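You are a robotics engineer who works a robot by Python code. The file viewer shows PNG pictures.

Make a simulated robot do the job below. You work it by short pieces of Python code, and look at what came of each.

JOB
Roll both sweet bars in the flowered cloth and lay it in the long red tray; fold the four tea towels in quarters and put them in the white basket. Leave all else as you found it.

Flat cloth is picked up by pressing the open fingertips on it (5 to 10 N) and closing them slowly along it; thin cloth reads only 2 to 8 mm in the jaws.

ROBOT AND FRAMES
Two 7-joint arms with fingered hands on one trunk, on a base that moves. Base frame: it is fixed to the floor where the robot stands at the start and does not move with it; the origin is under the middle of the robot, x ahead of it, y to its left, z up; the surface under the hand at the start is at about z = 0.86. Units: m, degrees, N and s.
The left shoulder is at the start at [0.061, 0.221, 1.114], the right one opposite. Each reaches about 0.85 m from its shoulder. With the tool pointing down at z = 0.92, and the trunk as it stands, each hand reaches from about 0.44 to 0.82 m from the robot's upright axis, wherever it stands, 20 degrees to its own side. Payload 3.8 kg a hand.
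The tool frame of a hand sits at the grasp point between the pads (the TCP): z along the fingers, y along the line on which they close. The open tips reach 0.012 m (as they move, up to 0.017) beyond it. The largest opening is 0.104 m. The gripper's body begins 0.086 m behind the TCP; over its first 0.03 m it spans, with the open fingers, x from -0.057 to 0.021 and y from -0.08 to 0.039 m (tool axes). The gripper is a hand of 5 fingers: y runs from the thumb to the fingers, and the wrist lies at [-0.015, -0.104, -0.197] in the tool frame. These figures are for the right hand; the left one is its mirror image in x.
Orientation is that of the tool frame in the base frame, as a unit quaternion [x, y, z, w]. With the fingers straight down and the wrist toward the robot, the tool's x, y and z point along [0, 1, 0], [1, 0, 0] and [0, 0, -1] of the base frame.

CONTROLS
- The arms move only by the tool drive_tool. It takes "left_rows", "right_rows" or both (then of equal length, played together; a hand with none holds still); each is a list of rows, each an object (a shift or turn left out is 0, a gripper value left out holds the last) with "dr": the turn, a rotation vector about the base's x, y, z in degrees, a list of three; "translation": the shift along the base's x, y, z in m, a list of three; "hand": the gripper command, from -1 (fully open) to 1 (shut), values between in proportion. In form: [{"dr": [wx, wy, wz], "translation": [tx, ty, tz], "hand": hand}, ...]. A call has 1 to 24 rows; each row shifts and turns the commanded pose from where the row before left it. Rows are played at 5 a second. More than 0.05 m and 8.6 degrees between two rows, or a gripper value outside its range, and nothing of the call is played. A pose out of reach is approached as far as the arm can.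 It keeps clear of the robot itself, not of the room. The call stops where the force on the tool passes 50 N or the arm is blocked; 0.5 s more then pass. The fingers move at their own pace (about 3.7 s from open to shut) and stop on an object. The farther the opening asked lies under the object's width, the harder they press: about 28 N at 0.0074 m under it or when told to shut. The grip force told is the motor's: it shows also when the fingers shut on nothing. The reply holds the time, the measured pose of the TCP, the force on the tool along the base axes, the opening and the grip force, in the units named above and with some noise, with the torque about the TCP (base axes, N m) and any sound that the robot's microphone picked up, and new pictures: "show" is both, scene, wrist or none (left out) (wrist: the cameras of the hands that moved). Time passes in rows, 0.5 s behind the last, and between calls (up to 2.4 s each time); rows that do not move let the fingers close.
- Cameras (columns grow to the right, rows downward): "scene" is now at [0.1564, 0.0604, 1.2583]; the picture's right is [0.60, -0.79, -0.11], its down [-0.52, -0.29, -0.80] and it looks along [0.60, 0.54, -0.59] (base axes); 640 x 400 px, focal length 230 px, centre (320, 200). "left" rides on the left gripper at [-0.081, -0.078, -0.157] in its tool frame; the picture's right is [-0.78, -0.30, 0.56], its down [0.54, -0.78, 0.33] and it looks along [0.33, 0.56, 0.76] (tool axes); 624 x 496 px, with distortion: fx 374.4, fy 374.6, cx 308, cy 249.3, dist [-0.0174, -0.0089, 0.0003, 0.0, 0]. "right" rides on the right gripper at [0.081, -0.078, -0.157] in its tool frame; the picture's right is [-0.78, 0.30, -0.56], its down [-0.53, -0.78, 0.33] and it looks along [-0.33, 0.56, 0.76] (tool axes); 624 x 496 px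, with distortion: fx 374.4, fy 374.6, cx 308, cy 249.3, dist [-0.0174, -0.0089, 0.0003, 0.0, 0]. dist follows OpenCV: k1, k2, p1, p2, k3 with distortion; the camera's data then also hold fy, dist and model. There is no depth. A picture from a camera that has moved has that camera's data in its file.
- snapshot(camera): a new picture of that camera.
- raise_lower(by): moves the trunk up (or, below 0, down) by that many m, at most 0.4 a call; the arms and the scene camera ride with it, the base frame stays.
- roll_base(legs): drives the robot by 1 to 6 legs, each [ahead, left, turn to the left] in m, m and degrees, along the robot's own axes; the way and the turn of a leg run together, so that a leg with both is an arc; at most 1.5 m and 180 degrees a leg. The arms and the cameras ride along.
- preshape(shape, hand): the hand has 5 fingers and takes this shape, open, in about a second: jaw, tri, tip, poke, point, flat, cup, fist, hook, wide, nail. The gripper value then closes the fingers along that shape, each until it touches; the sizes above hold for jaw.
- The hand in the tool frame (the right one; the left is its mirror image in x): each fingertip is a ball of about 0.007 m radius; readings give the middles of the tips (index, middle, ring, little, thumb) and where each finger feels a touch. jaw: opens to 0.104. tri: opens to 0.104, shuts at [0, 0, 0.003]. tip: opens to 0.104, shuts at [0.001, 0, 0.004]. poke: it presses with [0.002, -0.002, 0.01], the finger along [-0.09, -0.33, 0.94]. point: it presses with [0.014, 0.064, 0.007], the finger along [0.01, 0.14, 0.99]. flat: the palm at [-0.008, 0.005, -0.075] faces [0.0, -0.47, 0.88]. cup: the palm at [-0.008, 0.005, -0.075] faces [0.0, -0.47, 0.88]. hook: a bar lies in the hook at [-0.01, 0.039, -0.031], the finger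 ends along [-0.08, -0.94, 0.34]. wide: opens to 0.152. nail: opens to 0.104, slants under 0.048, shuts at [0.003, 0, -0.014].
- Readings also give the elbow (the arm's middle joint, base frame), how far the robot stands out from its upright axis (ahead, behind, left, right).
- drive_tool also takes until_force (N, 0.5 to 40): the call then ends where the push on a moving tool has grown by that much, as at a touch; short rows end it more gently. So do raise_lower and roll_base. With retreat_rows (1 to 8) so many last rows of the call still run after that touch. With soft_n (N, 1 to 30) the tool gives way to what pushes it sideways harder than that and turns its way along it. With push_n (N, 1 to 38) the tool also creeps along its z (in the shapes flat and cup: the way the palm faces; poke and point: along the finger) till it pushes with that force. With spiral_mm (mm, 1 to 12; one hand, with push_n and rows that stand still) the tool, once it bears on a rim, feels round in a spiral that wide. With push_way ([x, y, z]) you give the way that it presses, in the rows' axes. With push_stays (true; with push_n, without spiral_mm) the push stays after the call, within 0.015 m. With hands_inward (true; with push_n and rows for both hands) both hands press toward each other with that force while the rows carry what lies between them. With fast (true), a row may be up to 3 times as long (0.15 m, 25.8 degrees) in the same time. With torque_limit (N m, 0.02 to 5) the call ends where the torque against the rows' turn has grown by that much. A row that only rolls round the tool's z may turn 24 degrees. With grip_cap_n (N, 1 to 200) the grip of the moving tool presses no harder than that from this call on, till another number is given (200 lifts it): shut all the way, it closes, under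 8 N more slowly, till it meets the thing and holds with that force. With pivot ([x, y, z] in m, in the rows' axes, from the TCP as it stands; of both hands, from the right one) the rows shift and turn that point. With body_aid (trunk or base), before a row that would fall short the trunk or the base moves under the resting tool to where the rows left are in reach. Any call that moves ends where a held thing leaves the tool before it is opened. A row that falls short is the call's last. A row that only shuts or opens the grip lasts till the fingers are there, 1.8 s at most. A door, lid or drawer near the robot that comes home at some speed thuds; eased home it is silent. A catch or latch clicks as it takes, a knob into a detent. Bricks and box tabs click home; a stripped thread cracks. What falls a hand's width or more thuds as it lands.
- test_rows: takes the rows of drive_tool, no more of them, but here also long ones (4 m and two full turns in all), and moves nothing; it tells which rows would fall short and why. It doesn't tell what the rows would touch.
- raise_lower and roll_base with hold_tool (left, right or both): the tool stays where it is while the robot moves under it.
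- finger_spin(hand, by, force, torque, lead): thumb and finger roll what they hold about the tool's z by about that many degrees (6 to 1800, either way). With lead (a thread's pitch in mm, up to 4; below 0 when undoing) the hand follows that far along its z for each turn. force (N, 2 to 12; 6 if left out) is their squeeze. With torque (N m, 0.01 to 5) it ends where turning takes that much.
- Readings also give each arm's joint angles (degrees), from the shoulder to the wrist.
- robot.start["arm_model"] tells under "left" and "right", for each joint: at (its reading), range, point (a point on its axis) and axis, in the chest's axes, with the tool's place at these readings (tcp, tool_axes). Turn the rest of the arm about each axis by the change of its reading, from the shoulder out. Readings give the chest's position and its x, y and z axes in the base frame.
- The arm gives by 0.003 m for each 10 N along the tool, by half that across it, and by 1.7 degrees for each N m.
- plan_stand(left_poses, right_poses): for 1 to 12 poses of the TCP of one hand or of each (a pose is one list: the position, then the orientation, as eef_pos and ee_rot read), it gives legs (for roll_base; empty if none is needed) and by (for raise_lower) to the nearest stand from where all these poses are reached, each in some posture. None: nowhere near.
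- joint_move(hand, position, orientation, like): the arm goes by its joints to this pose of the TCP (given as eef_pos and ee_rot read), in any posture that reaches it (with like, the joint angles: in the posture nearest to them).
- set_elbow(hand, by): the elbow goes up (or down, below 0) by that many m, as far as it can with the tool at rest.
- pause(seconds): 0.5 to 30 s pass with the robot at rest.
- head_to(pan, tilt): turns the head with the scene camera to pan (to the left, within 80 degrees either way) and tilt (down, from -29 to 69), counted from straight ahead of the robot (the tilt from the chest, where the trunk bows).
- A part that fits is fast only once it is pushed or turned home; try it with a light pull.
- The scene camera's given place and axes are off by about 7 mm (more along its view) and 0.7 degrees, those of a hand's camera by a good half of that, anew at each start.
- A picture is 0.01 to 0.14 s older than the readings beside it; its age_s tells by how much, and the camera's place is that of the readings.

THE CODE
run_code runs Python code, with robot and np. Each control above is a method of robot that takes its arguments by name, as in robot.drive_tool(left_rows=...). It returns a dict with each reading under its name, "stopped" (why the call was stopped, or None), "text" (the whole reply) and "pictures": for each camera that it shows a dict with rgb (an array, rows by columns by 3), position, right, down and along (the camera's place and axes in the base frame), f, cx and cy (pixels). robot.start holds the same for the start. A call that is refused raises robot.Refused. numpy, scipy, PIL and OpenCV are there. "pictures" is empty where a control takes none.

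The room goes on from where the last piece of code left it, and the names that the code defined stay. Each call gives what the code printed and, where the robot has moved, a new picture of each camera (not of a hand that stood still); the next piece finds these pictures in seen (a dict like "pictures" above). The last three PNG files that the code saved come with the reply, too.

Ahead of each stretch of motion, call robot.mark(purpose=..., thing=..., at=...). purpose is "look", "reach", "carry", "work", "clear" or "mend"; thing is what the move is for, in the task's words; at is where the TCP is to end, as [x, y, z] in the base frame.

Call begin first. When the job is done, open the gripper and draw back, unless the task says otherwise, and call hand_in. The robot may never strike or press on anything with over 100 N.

Request:
begin()

```text
The code runs in /workdir/runs/start0.
time_s: 0.0
left_eef_pos: [0.329, 0.345, 1.3251]
left_ee_rot: [0.706, 0.708, -0.001, -0.004]
left_contact_force: [0.0, 0.0, 0.0]
left_ft_torque: [0.0, 0.0, 0.0]
left_finger_gap: 0.1037
left_grasp_force: 0.1
left_shape: jaw
left_fingertips: [[-0.0062, 0.0579, 0.0033], [0.0112, 0.0588, 0.0042], [0.0279, 0.0604, 0.0004], [0.0429, 0.057, -0.019], [0.0002, -0.0597, 0.0016]]
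left_joint angles: [31.9, 123.5, 32.1, 95.3, 123.7, -99.3, 21.8]
left_elbow: [0.02, 0.4562, 1.2851]
right_eef_pos: [0.4337, 0.0064, 1.3857]
right_ee_rot: [0.71, 0.705, -0.001, -0.004]
right_contact_force: [0.0, 0.0, 0.0]
right_ft_torque: [0.0, 0.0, 0.0]
right_finger_gap: 0.1037
right_grasp_force: 0.1
right_shape: jaw
right_fingertips: [[0.006, 0.0578, 0.0031], [-0.0109, 0.0585, 0.0045], [-0.0286, 0.0592, 0.0001], [-0.0432, 0.0573, -0.0196], [-0.0004, -0.059, 0.0019]]
right_joint angles: [160.2, 6.6, -89.4, 52.9, -73.1, 106.4, -130.7]
right_elbow: [0.2078, -0.2249, 1.368]
trunk travel left (down, up): [-0.195, 0.261]
robot x, y, heading: [0.0034, -0.0025, 0.2]
stands out: [0.51, 0.32, 0.53, 0.3]
chest position: [0.0219, -0.0001, 1.121]
chest axes: [[0.984, 0.0, -0.1783], [0.0, 1.0, -0.0001], [0.1783, 0.0001, 0.984]]
head pan, tilt: [37.7, 27.9]
at 0 s; pictures: scene, right, left
```

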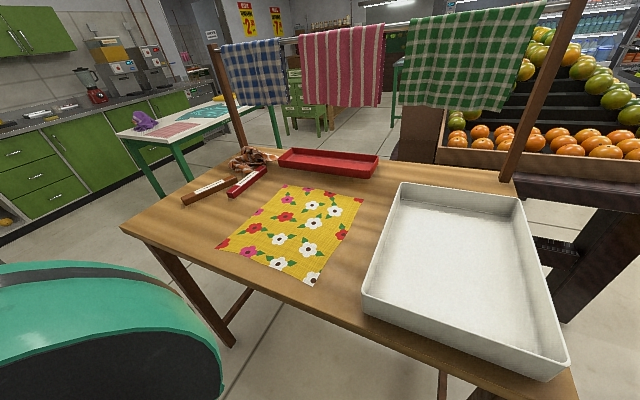

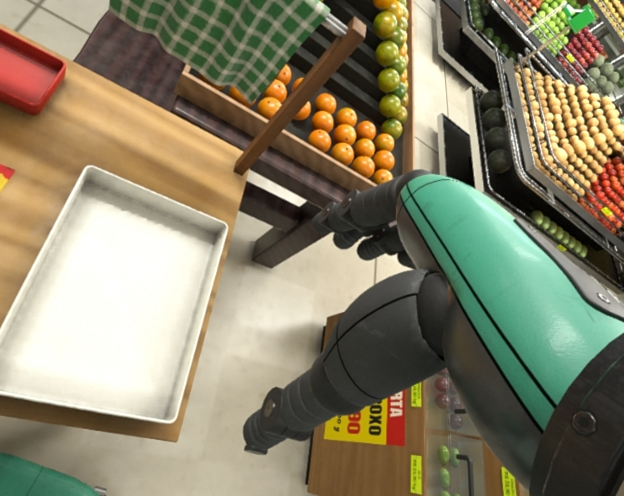

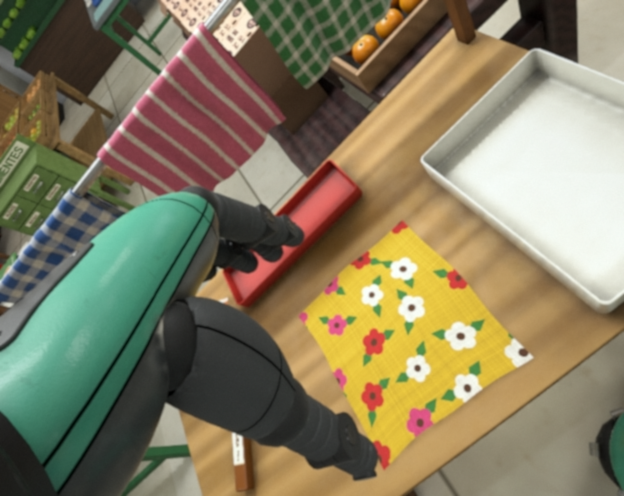

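```python
import numpy as np, cv2, json
from PIL import Image
S=robot.start
print(S.keys())
for k,v in S.items():
    if k not in ('pictures','text'): print(k, v)
P0=S['pictures']
for k,p in P0.items():
    print(k,{a:b for a,b in p.items() if a!='rgb'})
def save(p,name,scale=2,box=None):
    im=p['rgb'] if isinstance(p,dict) else p
    im=np.asarray(im)
    if box: im=im[box[1]:box[3],box[0]:box[2]]
    im=cv2.resize(im,None,fx=scale,fy=scale,interpolation=cv2.INTER_CUBIC)
    Image.fromarray(im).save(name)
save(P0['scene'],'s0.png',2.5)
save(P0['scene'],'s0c.png',5,(110,130,400,300))
```

```text
dict_keys(['stopped', 'text', 'time_s', 'left_eef_pos', 'left_ee_rot', 'left_contact_force', 'left_ft_torque', 'left_finger_gap', 'left_grasp_force', 'left_shape', 'left_fingertips', 'left_joint angles', 'left_elbow', 'right_eef_pos', 'right_ee_rot', 'right_contact_force', 'right_ft_torque', 'right_finger_gap', 'right_grasp_force', 'right_shape', 'right_fingertips', 'right_joint angles', 'right_elbow', 'trunk travel left (down, up)', 'robot x, y, heading', 'stands out', 'chest position', 'chest axes', 'head pan, tilt', 'pictures', 'arm_model'])
stopped None
time_s 0.0
left_eef_pos [0.329, 0.345, 1.3251]
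left_ee_rot [0.706, 0.708, -0.001, -0.004]
left_contact_force [0.0, 0.0, 0.0]
left_ft_torque [0.0, 0.0, 0.0]
left_finger_gap 0.1037
left_grasp_force 0.1
left_shape jaw
left_fingertips [[-0.0062, 0.0579, 0.0033], [0.0112, 0.0588, 0.0042], [0.0279, 0.0604, 0.0004], [0.0429, 0.057, -0.019], [0.0002, -0.0597, 0.0016]]
left_joint angles [31.9, 123.5, 32.1, 95.3, 123.7, -99.3, 21.8]
left_elbow [0.02, 0.4562, 1.2851]
right_eef_pos [0.4337, 0.0064, 1.3857]
right_ee_rot [0.71, 0.705, -0.001, -0.004]
right_contact_force [0.0, 0.0, 0.0]
right_ft_torque [0.0, 0.0, 0.0]
right_finger_gap 0.1037
right_grasp_force 0.1
right_shape jaw
right_fingertips [[0.006, 0.0578, 0.0031], [-0.0109, 0.0585, 0.0045], [-0.0286, 0.0592, 0.0001], [-0.0432, 0.0573, -0.0196], [-0.0004, -0.059, 0.0019]]
right_joint angles [160.2, 6.6, -89.4, 52.9, -73.1, 106.4, -130.7]
right_elbow [0.2078, -0.2249, 1.368]
trunk travel left (down, up) [-0.195, 0.261]
robot x, y, heading [0.0034, -0.0025, 0.2]
stands out [0.51, 0.32, 0.53, 0.3]
chest position [0.0219, -0.0001, 1.121]
chest axes [[0.984, 0.0, -0.1783], [0.0, 1.0, -0.0001], [0.1783, 0.0001, 0.984]]
head pan, tilt [37.7, 27.9]
arm_model {'left': {'at': [31.88, 123.47, 32.09, 95.26, 123.69, -99.26, 21.83], 'range': [[-66.0, 170.0], [-23.0, 147.0], [-147.0, 147.0], [2.0, 144.0], [-164.0, 164.0], [-115.0, 115.0], [-172.0, 172.0]], 'point': [[0.0398, 0.152, 0.0002], [0.0398, 0.221, 0.0003], [0.0142, 0.2941, 0.0413], [-0.031, 0.4559, 0.1614], [0.0153, 0.441, 0.259], [0.129, 0.3589, 0.4324], [0.1691, 0.3591, 0.3948]], 'axis': [[0.0, -1.0, -0.0001], [0.8491, 0.0, 0.5283], [0.2914, -0.8341, -0.4683], [0.8244, 0.4673, -0.3194], [-0.5099, 0.3682, -0.7774], [-0.2528, -0.928, -0.2737], [-0.7295, -0.003, 0.684]], 'slides': [False, False, False, False, False, False, False], 'tcp':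 [0.2656, 0.3446, 0.2559], 'tool_axes': [[-0.0017, 1.0, 0.0026], [0.9853, 0.0012, 0.1709], [0.1709, 0.0029, -0.9853]]}, 'right': {'at': [160.17, 6.57, -89.44, 52.87, -73.08, 106.36, -130.71], 'range': [[-66.0, 170.0], [-23.0, 147.0], [-147.0, 147.0], [2.0, 144.0], [-164.0, 164.0], [-115.0, 115.0], [-172.0, 172.0]], 'point': [[0.0398, -0.1522, 0.0002], [0.0398, -0.2212, 0.0002], [0.0693, -0.2312, 0.0821], [0.139, -0.2253, 0.2764], [0.1702, -0.1698, 0.365], [0.2208, -0.0086, 0.5105], [0.261, -0.0087, 0.4729]], 'axis': [[0.0, -1.0, -0.0001], [0.9408, 0.0001, -0.339], [0.3368, -0.1145, 0.9346], [-0.9411, -0.0097, 0.3379], [0.2269, 0.7229, 0.6527], [-0.5136, 0.6582, -0.5504], [0.73, -0.0019, -0.6834]], 'slides': [False, False, False, False, False, False, False], 'tcp': [0.3577, 0.0062, 0.3342], 'tool_axes': [[0.0067, 1.0, 0.0045], [0.9851, -0.0074, 0.1717], [0.1717, 0.0032, -0.9851]]}}
scene {'position': array([0.1564, 0.0604, 1.2583]), 'right': array([ 0.6022, -0.7908, -0.1091]), 'down': array([-0.522 , -0.2867, -0.8033]), 'along': array([ 0.604 ,  0.5407, -0.5855]), 'f': 230.2, 'cx': 320.0, 'cy': 200.0, 'age_s': 0.037}
right {'position': array([0.357 , 0.0882, 1.5438]), 'right': array([ 0.2935, -0.7808,  0.5517]), 'down': array([-0.7836, -0.5269, -0.3289]), 'along': array([ 0.5475, -0.3358, -0.7664]), 'f': 374.4, 'cx': 308.0, 'cy': 249.3, 'fy': 374.6, 'dist': array([-0.0174, -0.0089,  0.0003,  0.    ,  0.    ]), 'model': 'radial', 'age_s': 0.033}
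left {'position': array([0.2523, 0.2632, 1.4832]), 'right': array([-0.3004, -0.7742, -0.557 ]), 'down': array([-0.7794,  0.5359, -0.3245]), 'along': array([ 0.5498,  0.3367, -0.7644]), 'f': 374.4, 'cx': 308.0, 'cy': 249.3, 'fy': 374.6, 'dist': array([-0.0174, -0.0089,  0.0003,  0.    ,  0.    ]), 'model': 'radial', 'age_s': 0.025}
at 0 s; pictures: s0.png, s0c.png
```

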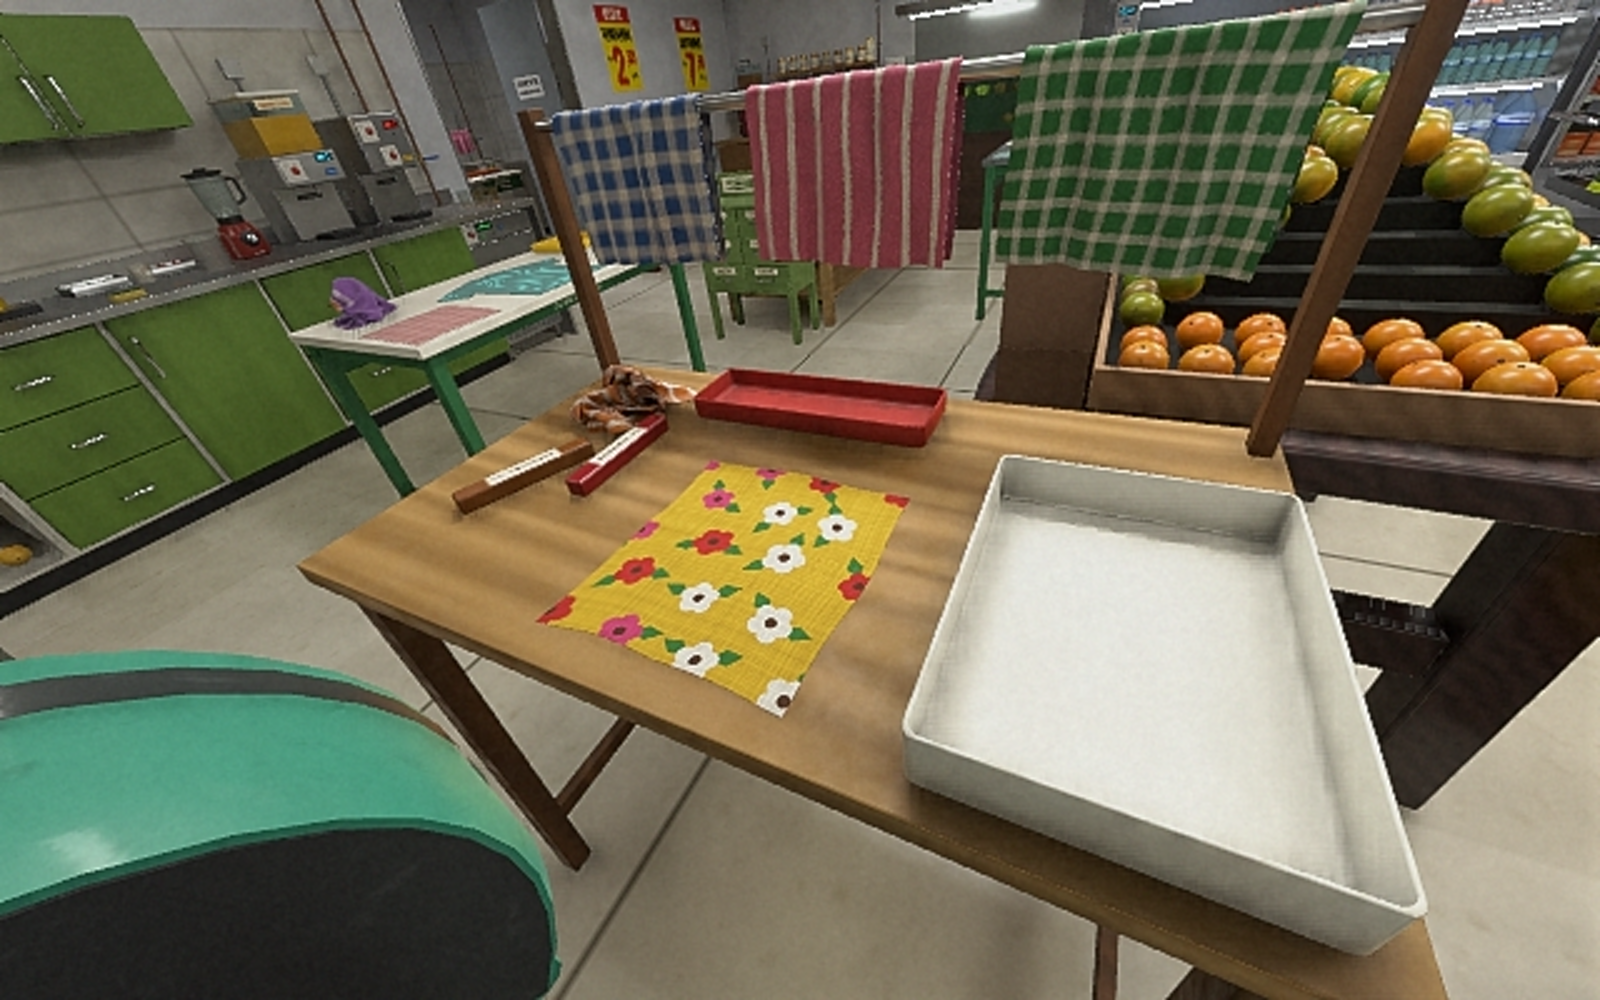

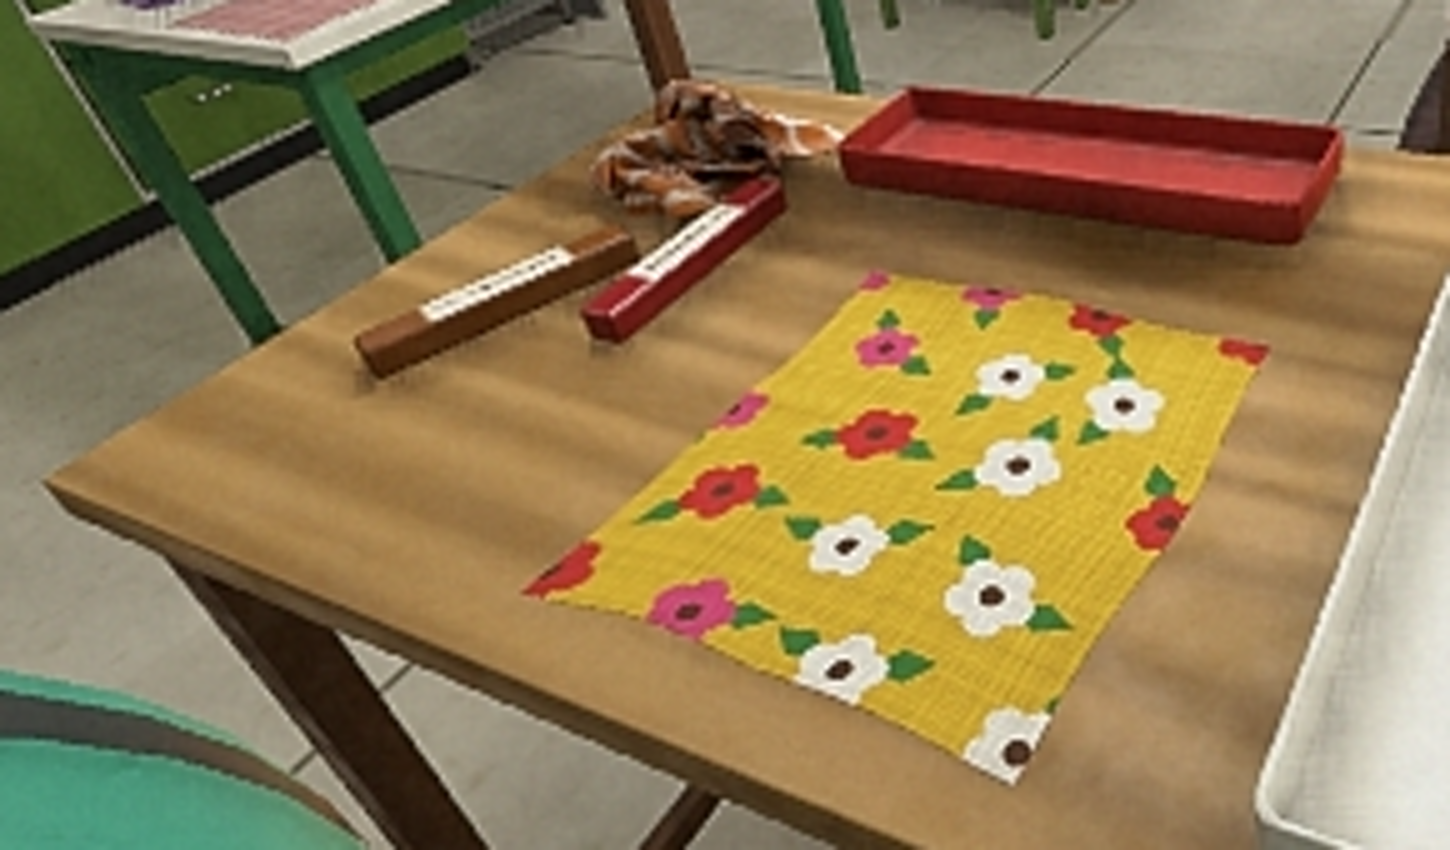

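```python
from scipy.spatial.transform import Rotation as Rot
np.set_printoptions(precision=4,suppress=True,linewidth=160)
def Kof(p):
    return np.array([[p['f'],0,p['cx']],[0,p.get('fy',p['f']),p['cy']],[0,0,1.]])
def ray(p,u,v):
    if 'dist' in p:
        n=cv2.undistortPoints(np.array([[[u,v]]],float),Kof(p),np.array(p['dist'],float))[0,0]
    else: n=((u-p['cx'])/p['f'],(v-p['cy'])/p['f'])
    d=np.array(p['along'])+n[0]*np.array(p['right'])+n[1]*np.array(p['down'])
    return np.array(p['position'],float),d/np.linalg.norm(d)
def onz(p,u,v,z):
    o,d=ray(p,u,v); return o+d*(z-o[2])/d[2]
def onplane(p,u,v,pt,n):
    o,d=ray(p,u,v); n=np.array(n,float); return o+d*((np.array(pt)-o)@n)/(d@n)
def proj(p,X):
    X=np.asarray(X,float); D=X-np.array(p['position'])
    z=D@np.array(p['along']); x=D@np.array(p['right'])/z; y=D@np.array(p['down'])/z
    if 'dist' in p:
        k1,k2,p1,p2,k3=p['dist']; r2=x*x+y*y; r2=np.minimum(r2,3)
        s=1+k1*r2+k2*r2**2+k3*r2**3
        x,y=x*s+2*p1*x*y+p2*(r2+2*x*x),y*s+p1*(r2+2*y*y)+2*p2*x*y
    u=p['f']*x+p['cx']; v=p.get('fy',p['f'])*y+p['cy']
    u=np.where(z>0.01,u,-1e4); v=np.where(z>0.01,v,-1e4)
    return np.stack([u,v],-1)
def tri(obs):
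    A=np.zeros((3,3));b=np.zeros(3); R=[]
    for p,u,v in obs:
        o,d=ray(p,u,v); M=np.eye(3)-np.outer(d,d); A+=M;b+=M@o; R.append((o,M))
    X=np.linalg.solve(A,b)
    return X,[round(float(np.linalg.norm(M@(X-o))),4) for o,M in R]
def top(p,z,xr=(0.2,1.0),yr=(-0.2,1.0),s=1200,name=None,grid=0.05,pts=None):
    H=int((xr[1]-xr[0])*s);W=int((yr[1]-yr[0])*s)
    xs=xr[1]-(np.arange(H))/s; ys=yr[1]-(np.arange(W))/s
    G=np.stack(list(np.meshgrid(xs,ys,indexing='ij'))+[np.full((H,W),z)],-1)
    uv=proj(p,G).astype(np.float32)
    im=cv2.remap(np.asarray(p['rgb']),uv[...,0],uv[...,1],cv2.INTER_CUBIC)
    if grid:
        ov=im.copy()
        for x in np.arange(np.ceil(xr[0]/grid-1e-6)*grid,xr[1],grid):
            r=int(round((xr[1]-x)*s)); cv2.line(ov,(0,r),(W,r),(0,255,255),1)
        for y in np.arange(np.ceil(yr[0]/grid-1e-6)*grid,yr[1],grid):
            c=int(round((yr[1]-y)*s)); cv2.line(ov,(c,0),(c,H),(0,255,255),1)
        im=cv2.addWeighted(im,0.72,ov,0.28,0)
        for x in np.arange(np.ceil(xr[0]/grid-1e-6)*grid,xr[1],grid):
            r=int(round((xr[1]-x)*s)); cv2.putText(im,'%.2f'%x,(2,r-2),0,0.42,(0,255,255),1)
        for y in np.arange(np.ceil(yr[0]/grid-1e-6)*grid,yr[1],grid):
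            c=int(round((yr[1]-y)*s)); cv2.putText(im,'%.2f'%y,(c+2,12),0,0.42,(0,255,255),1)
    if pts is not None:
        for q in pts: cv2.circle(im,(int((yr[1]-q[1])*s),int((xr[1]-q[0])*s)),4,(255,0,255),1)
    if name: Image.fromarray(im).save(name)
    return im
top(P0['scene'],0.86,(0.15,1.0),(-0.2,1.1),1100,'t_s.png')
top(P0['left'],0.86,(0.15,1.0),(-0.2,1.1),1100,'t_l.png')
top(P0['right'],0.86,(0.15,1.0),(-0.2,1.1),1100,'t_r.png')
print(tri([(P0['scene'],313,286),(P0['left'],533,357)]))
print(tri([(P0['scene'],215,248.5),(P0['left'],384,469)]))
print(tri([(P0['scene'],364,199),(P0['left'],403,221)]))
print(tri([(P0['scene'],284,184.5),(P0['left'],299,316)]))
```

```text
(array([0.3308, 0.2723, 0.8546]), [0.005, 0.005])
(array([0.2764, 0.553 , 0.8491]), [0.0083, 0.0083])
(array([0.6423, 0.3306, 0.8467]), [0.0066, 0.0066])
(array([0.5901, 0.6165, 0.8424]), [0.0075, 0.0075])
at 0 s; pictures: t_s.png, t_l.png, t_r.png
```

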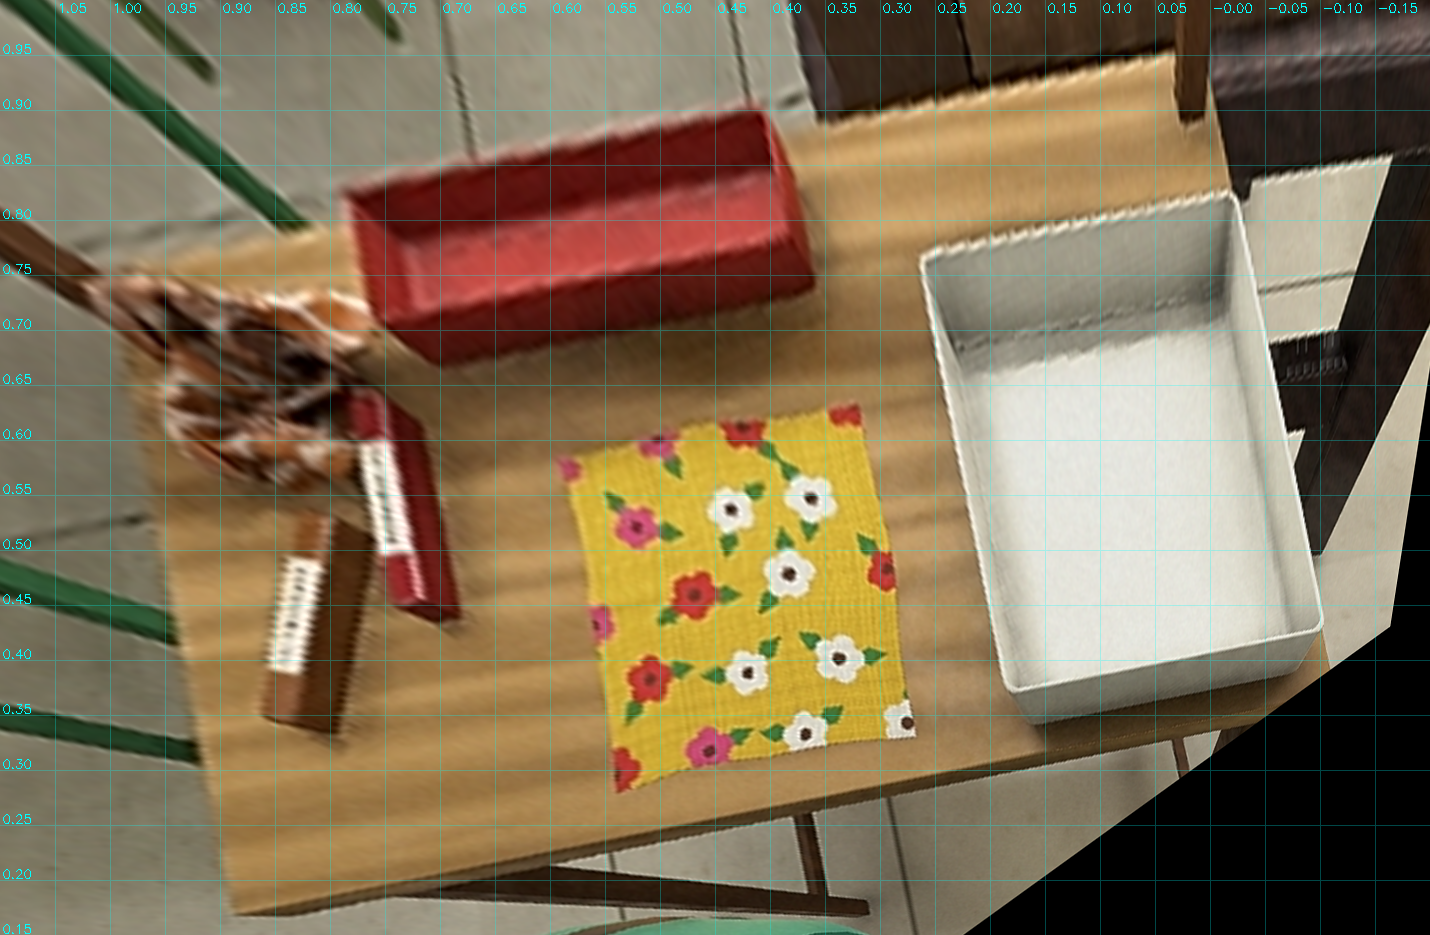

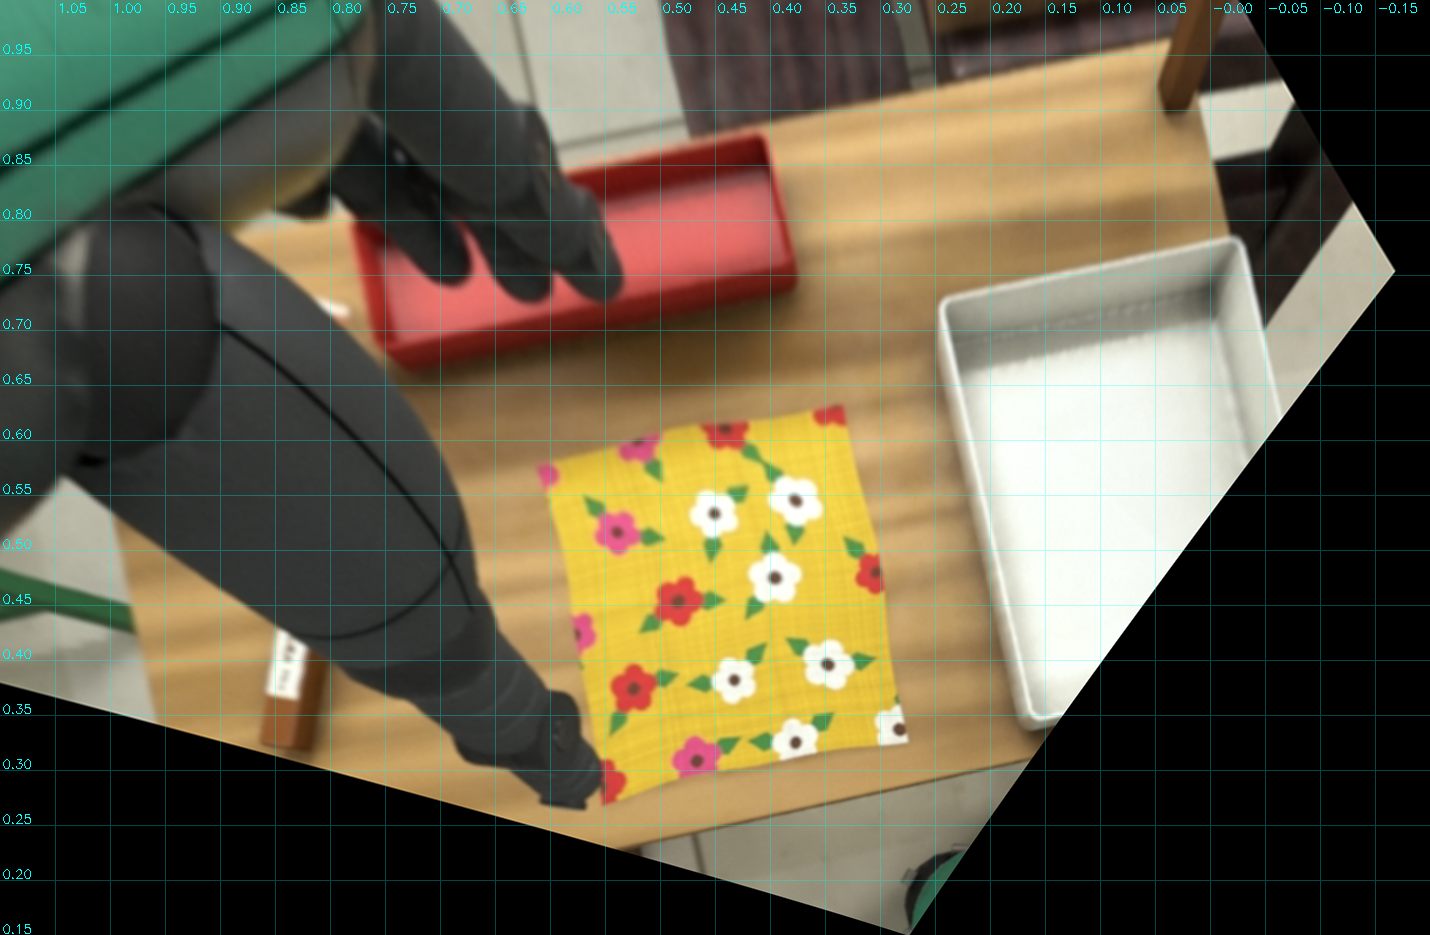

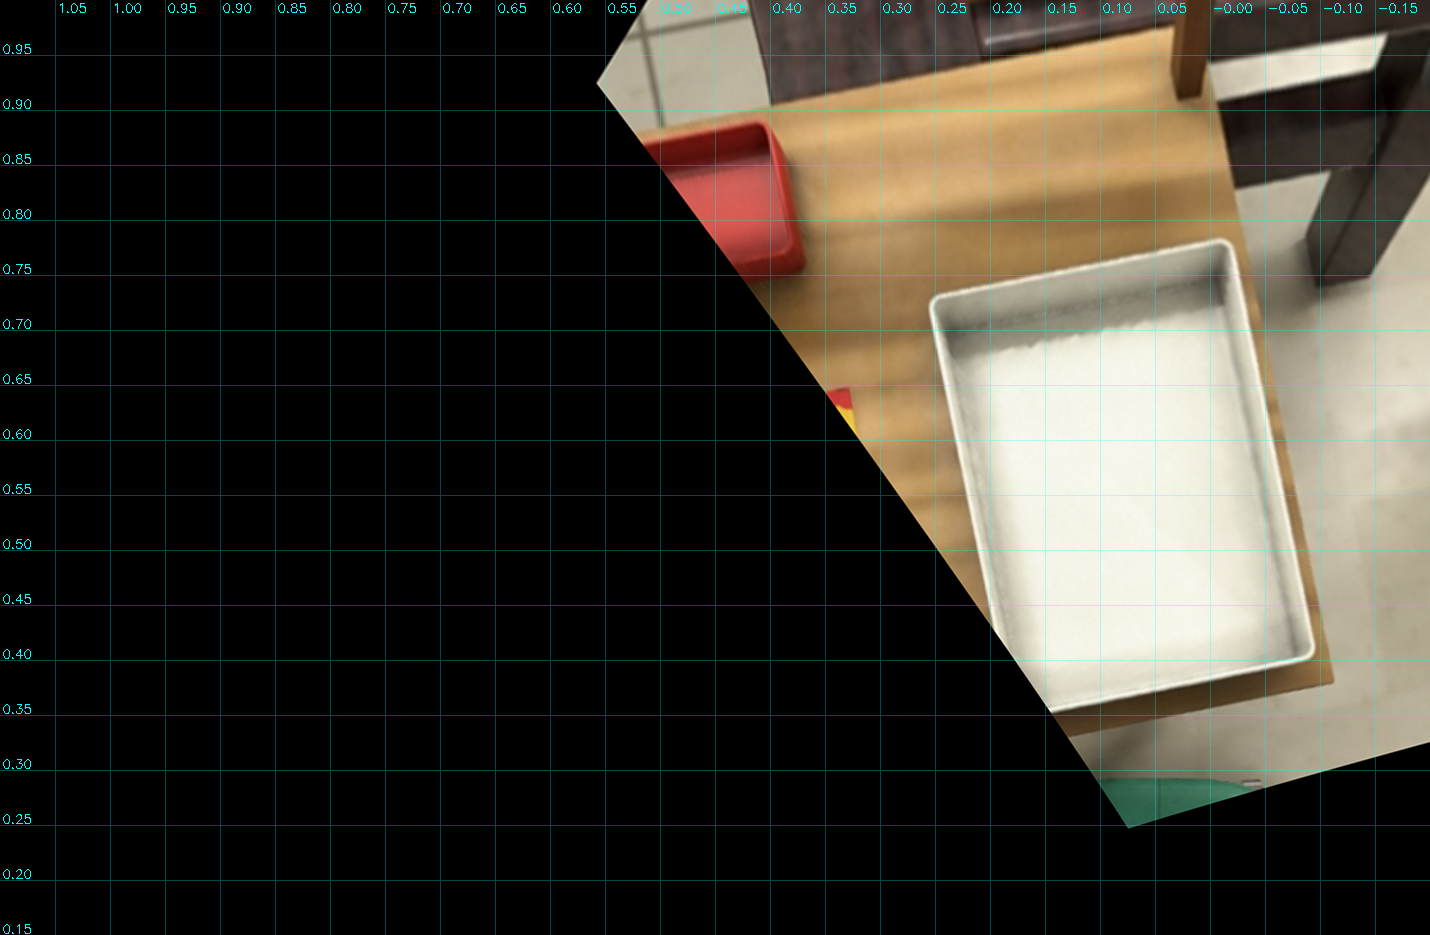

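```python
import time
save(P0['scene'],'a.png',4,(190,0,600,190))
save(P0['left'],'b.png',3,(0,0,500,330))
save(P0['right'],'c.png',3,(0,0,420,300))
```

```text
at 0 s; pictures: a.png, b.png, c.png
```

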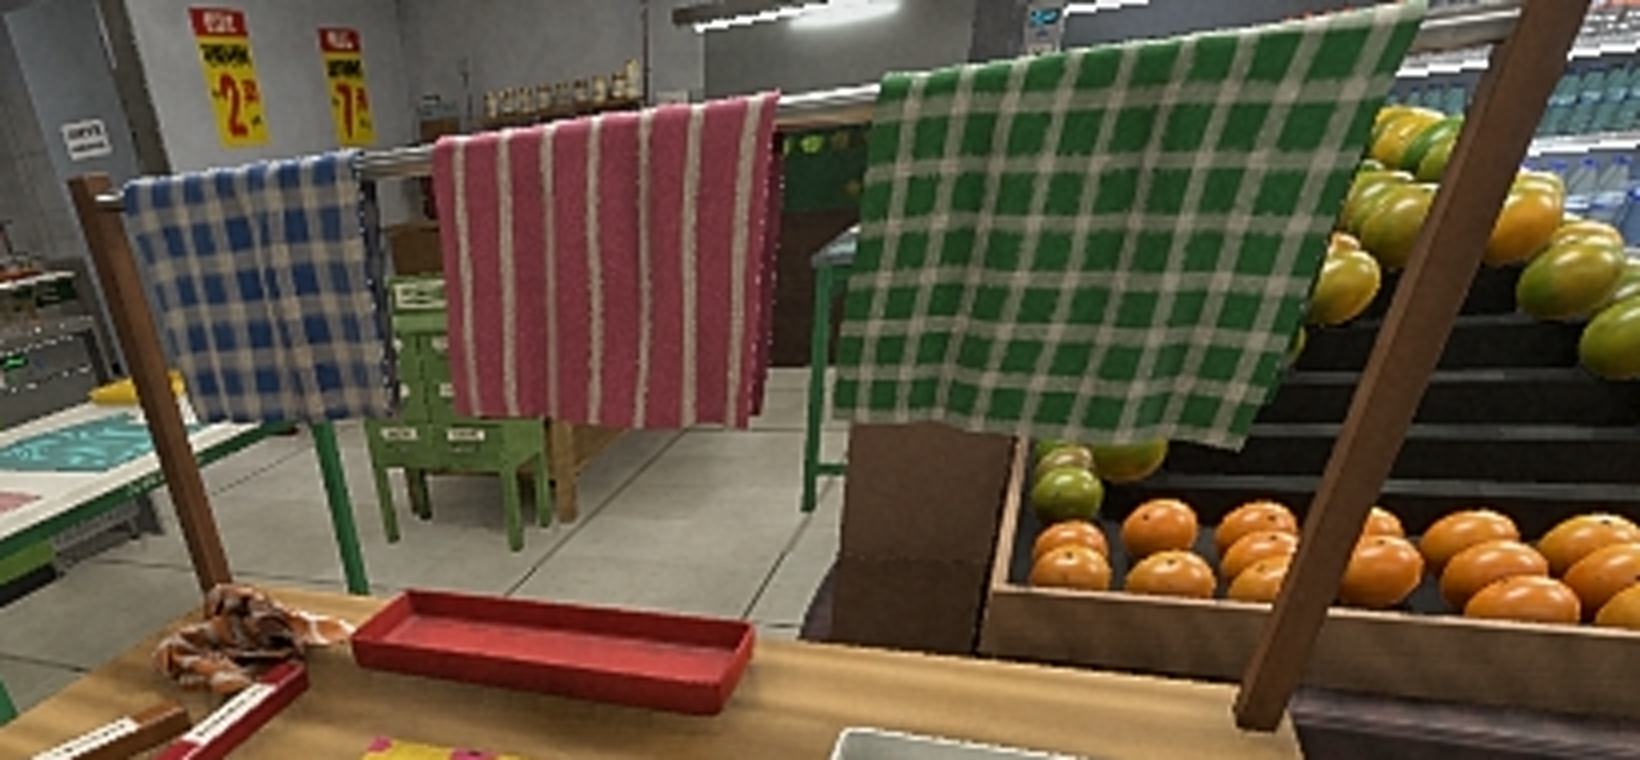

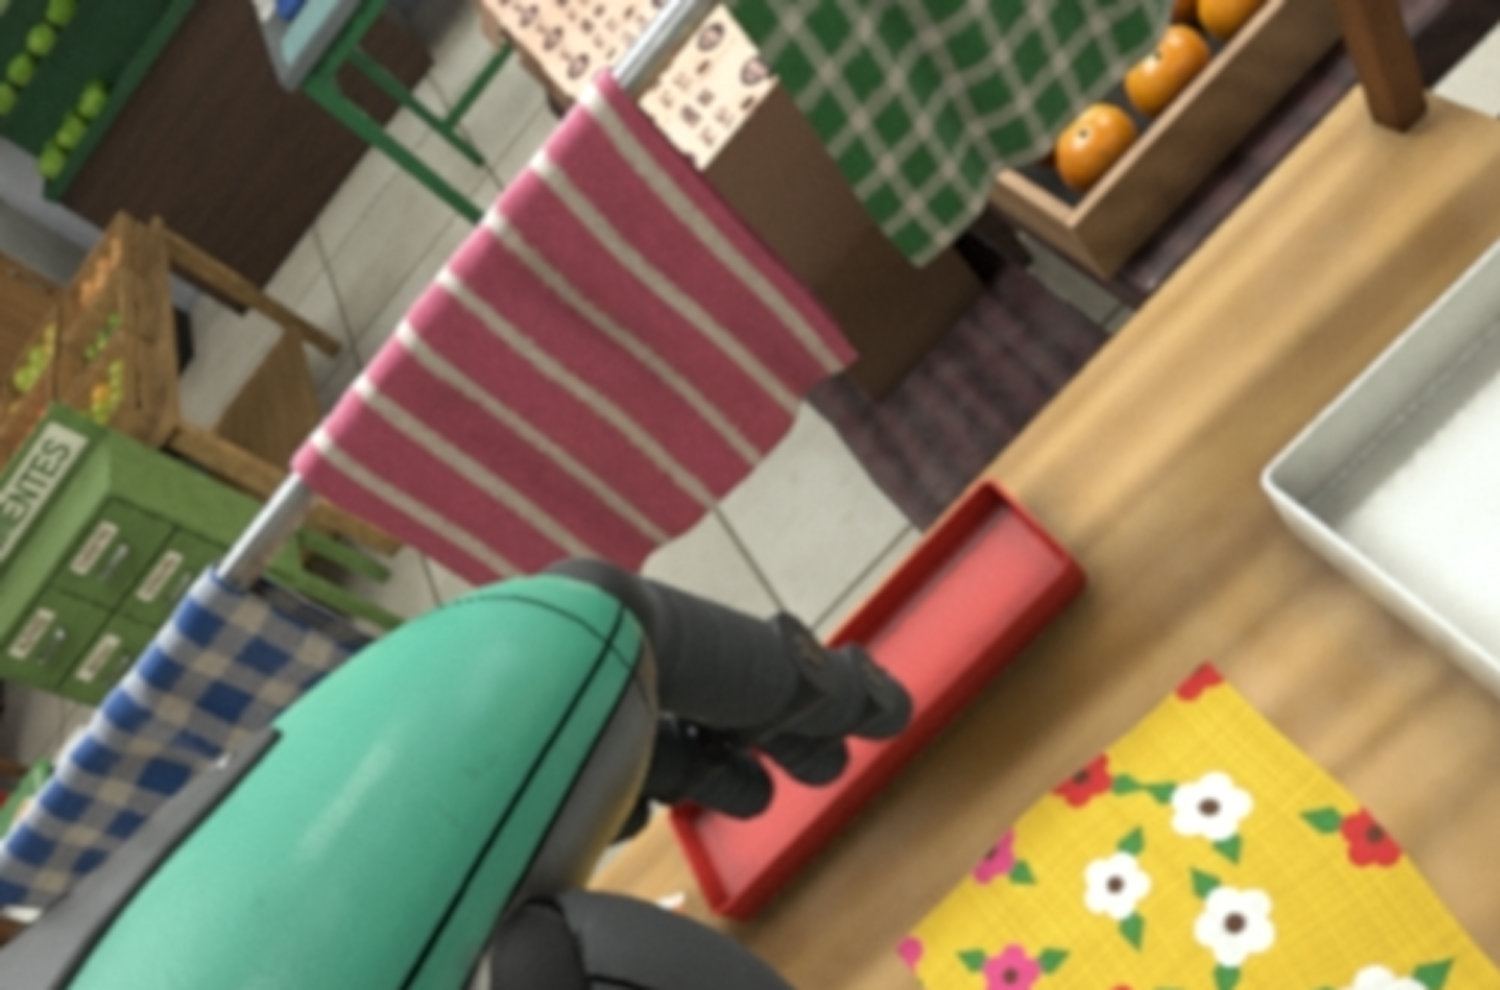

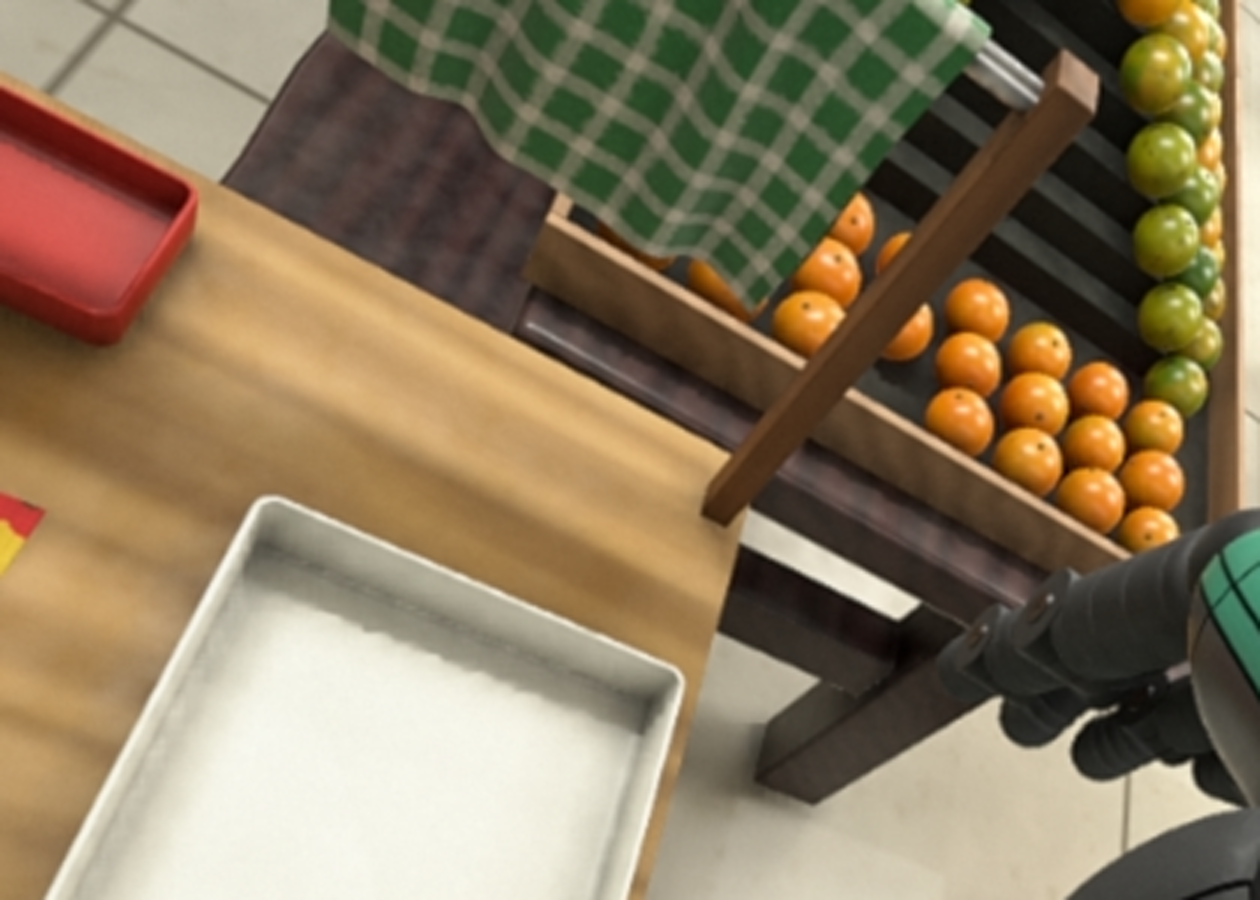

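```python
sc,lc,rc=P0['scene'],P0['left'],P0['right']
A=lambda x,y:(sc,190+(x+.5)/4-.5,(y+.5)/4-.5)
B=lambda x,y:(lc,(x+.5)/3-.5,(y+.5)/3-.5)
C=lambda x,y:(rc,(x+.5)/3-.5,(y+.5)/3-.5)
TH=np.radians(11.6); U=np.array([np.cos(TH),np.sin(TH),0]); V=np.array([-np.sin(TH),np.cos(TH),0]); Z=np.array([0,0,1.])
def uv(X): X=np.asarray(X); return np.stack([X@U,X@V,X[...,2]],-1)
def xy(u,v,z): return U*u+V*v+Z*z
for n,o in dict(pinkTR=[A(778,92),B(608,70)],pinkTL=[A(437,140),B(294,465)],blueTR=[A(358,152),B(215,570)],
  pinkBR=[A(746,428),B(857,356)],greenBL=[A(835,415),B(920,268)],greenBL2=[A(835,415),C(330,30)],greenBR=[A(1243,450),C(752,313)],greenTR=[A(1425,3),C(990,30)],
  postfoot=[A(1275,730),B(1402,132),C(724,527)],trayFR=[A(753,625),B(990,481),C(195,190)],trayNR=[A(722,684),B(1080,568),C(118,315)],
  baskFL=[A(843,732),B(1265,482),C(265,498)]).items():
    X,e=tri(o); print(n,X,uv(X),e)
for n,(p,a,b) in dict(tabNL=(sc,119.5,226.5),tabNRr=(rc,177,442),tabFRr=(rc,243,151)).items():
    X=onz(p,a,b,0.855); print(n,X,uv(X))
```

```text
pinkTR [0.8657 0.389  1.2593] [0.9262 0.207  1.2593] [0.0016, 0.0016]
pinkTL [0.8219 0.6551 1.2582] [0.9368 0.4765 1.2582] [0.0036, 0.0036]
blueTR [0.8088 0.7341 1.2572] [0.9399 0.5565 1.2572] [0.0056, 0.0056]
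pinkBR [0.8474 0.398  1.0503] [0.9101 0.2194 1.0503] [0.0043, 0.0043]
greenBL [0.8616 0.3343 1.0593] [0.9112 0.1542 1.0593] [0.0055, 0.0055]
greenBL2 [0.8687 0.3318 1.0605] [0.9176 0.1504 1.0605] [0.0, 0.0]
greenBR [0.9187 0.0799 1.0404] [ 0.916  -0.1064  1.0404] [0.0013, 0.0013]
greenTR [0.9387 0.0663 1.2603] [ 0.9329 -0.1238  1.2603] [0.0005, 0.0005]
postfoot [0.944  0.0112 0.8243] [ 0.927  -0.1789  0.8243] [0.0127, 0.0165, 0.0059]
trayFR [0.8808 0.4017 0.8648] [0.9436 0.2164 0.8648] [0.0058, 0.0085, 0.0032]
trayNR [0.7647 0.3734 0.8671] [0.8242 0.212  0.8671] [0.0068, 0.014, 0.0078]
baskFL [0.7025 0.2444 0.8953] [0.7373 0.0982 0.8953] [0.0024, 0.0063, 0.004]
tabNL [0.1698 0.8881 0.855 ] [0.3449 0.8359 0.855 ]
tabNRr [ 0.38   -0.1149  0.855 ] [ 0.3491 -0.1889  0.855 ]
tabFRr [0.9807 0.0337 0.855 ] [ 0.9674 -0.1642  0.855 ]
at 0 s; pictures: none, as the robot has not moved
```

```python
robot.mark(purpose="look",thing="table legs and floor beside the base",at=S['left_eef_pos'])
t0=time.time()
r=robot.head_to(pan=20,tilt=60)
print(r['text'],time.time()-t0)
P1=r['pictures']['scene']; print({a:b for a,b in P1.items() if a!='rgb'})
save(P1,'a.png',2.5)
```

```text
time_s: 1.4
left_eef_pos: [0.329, 0.345, 1.3252]
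left_ee_rot: [0.706, 0.708, -0.001, -0.004]
left_contact_force: [0.0, 0.0, 0.0]
left_ft_torque: [0.0, 0.0, 0.0]
left_finger_gap: 0.1037
left_grasp_force: 0.1
left_shape: jaw
left_fingertips: [[-0.0062, 0.0579, 0.0033], [0.0112, 0.0588, 0.0042], [0.0279, 0.0604, 0.0004], [0.0429, 0.057, -0.019], [0.0002, -0.0597, 0.0016]]
left_joint angles: [31.9, 123.5, 32.1, 95.3, 123.7, -99.3, 21.8]
left_elbow: [0.02, 0.4562, 1.2851]
right_eef_pos: [0.4336, 0.0064, 1.3857]
right_ee_rot: [0.71, 0.705, -0.001, -0.004]
right_contact_force: [0.1, 0.0, 0.1]
right_ft_torque: [0.0, 0.02, 0.0]
right_finger_gap: 0.1037
right_grasp_force: 0.0
right_shape: jaw
right_fingertips: [[0.006, 0.0578, 0.0031], [-0.0109, 0.0585, 0.0045], [-0.0286, 0.0592, 0.0001], [-0.0432, 0.0573, -0.0196], [-0.0004, -0.059, 0.0019]]
right_joint angles: [160.2, 6.6, -89.4, 52.9, -73.1, 106.4, -130.7]
right_elbow: [0.2078, -0.2249, 1.368]
trunk travel left (down, up): [-0.195, 0.261]
robot x, y, heading: [0.0034, -0.0025, 0.2]
stands out: [0.51, 0.32, 0.53, 0.3]
chest position: [0.0218, -0.0001, 1.121]
chest axes: [[0.984, 0.0, -0.1783], [0.0, 1.0, -0.0001], [0.1783, 0.0001, 0.984]]
head pan, tilt: [20.0, 59.9] 0.7890048027038574
{'position': array([0.1365, 0.0243, 1.2125]), 'right': array([ 0.3364, -0.9397, -0.0609]), 'down': array([-0.8896, -0.296 , -0.3477]), 'along': array([ 0.3088,  0.1711, -0.9356]), 'f': 230.2, 'cx': 320.0, 'cy': 200.0, 'age_s': 0.035}
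at 1 s; pictures: scene, a.png
```

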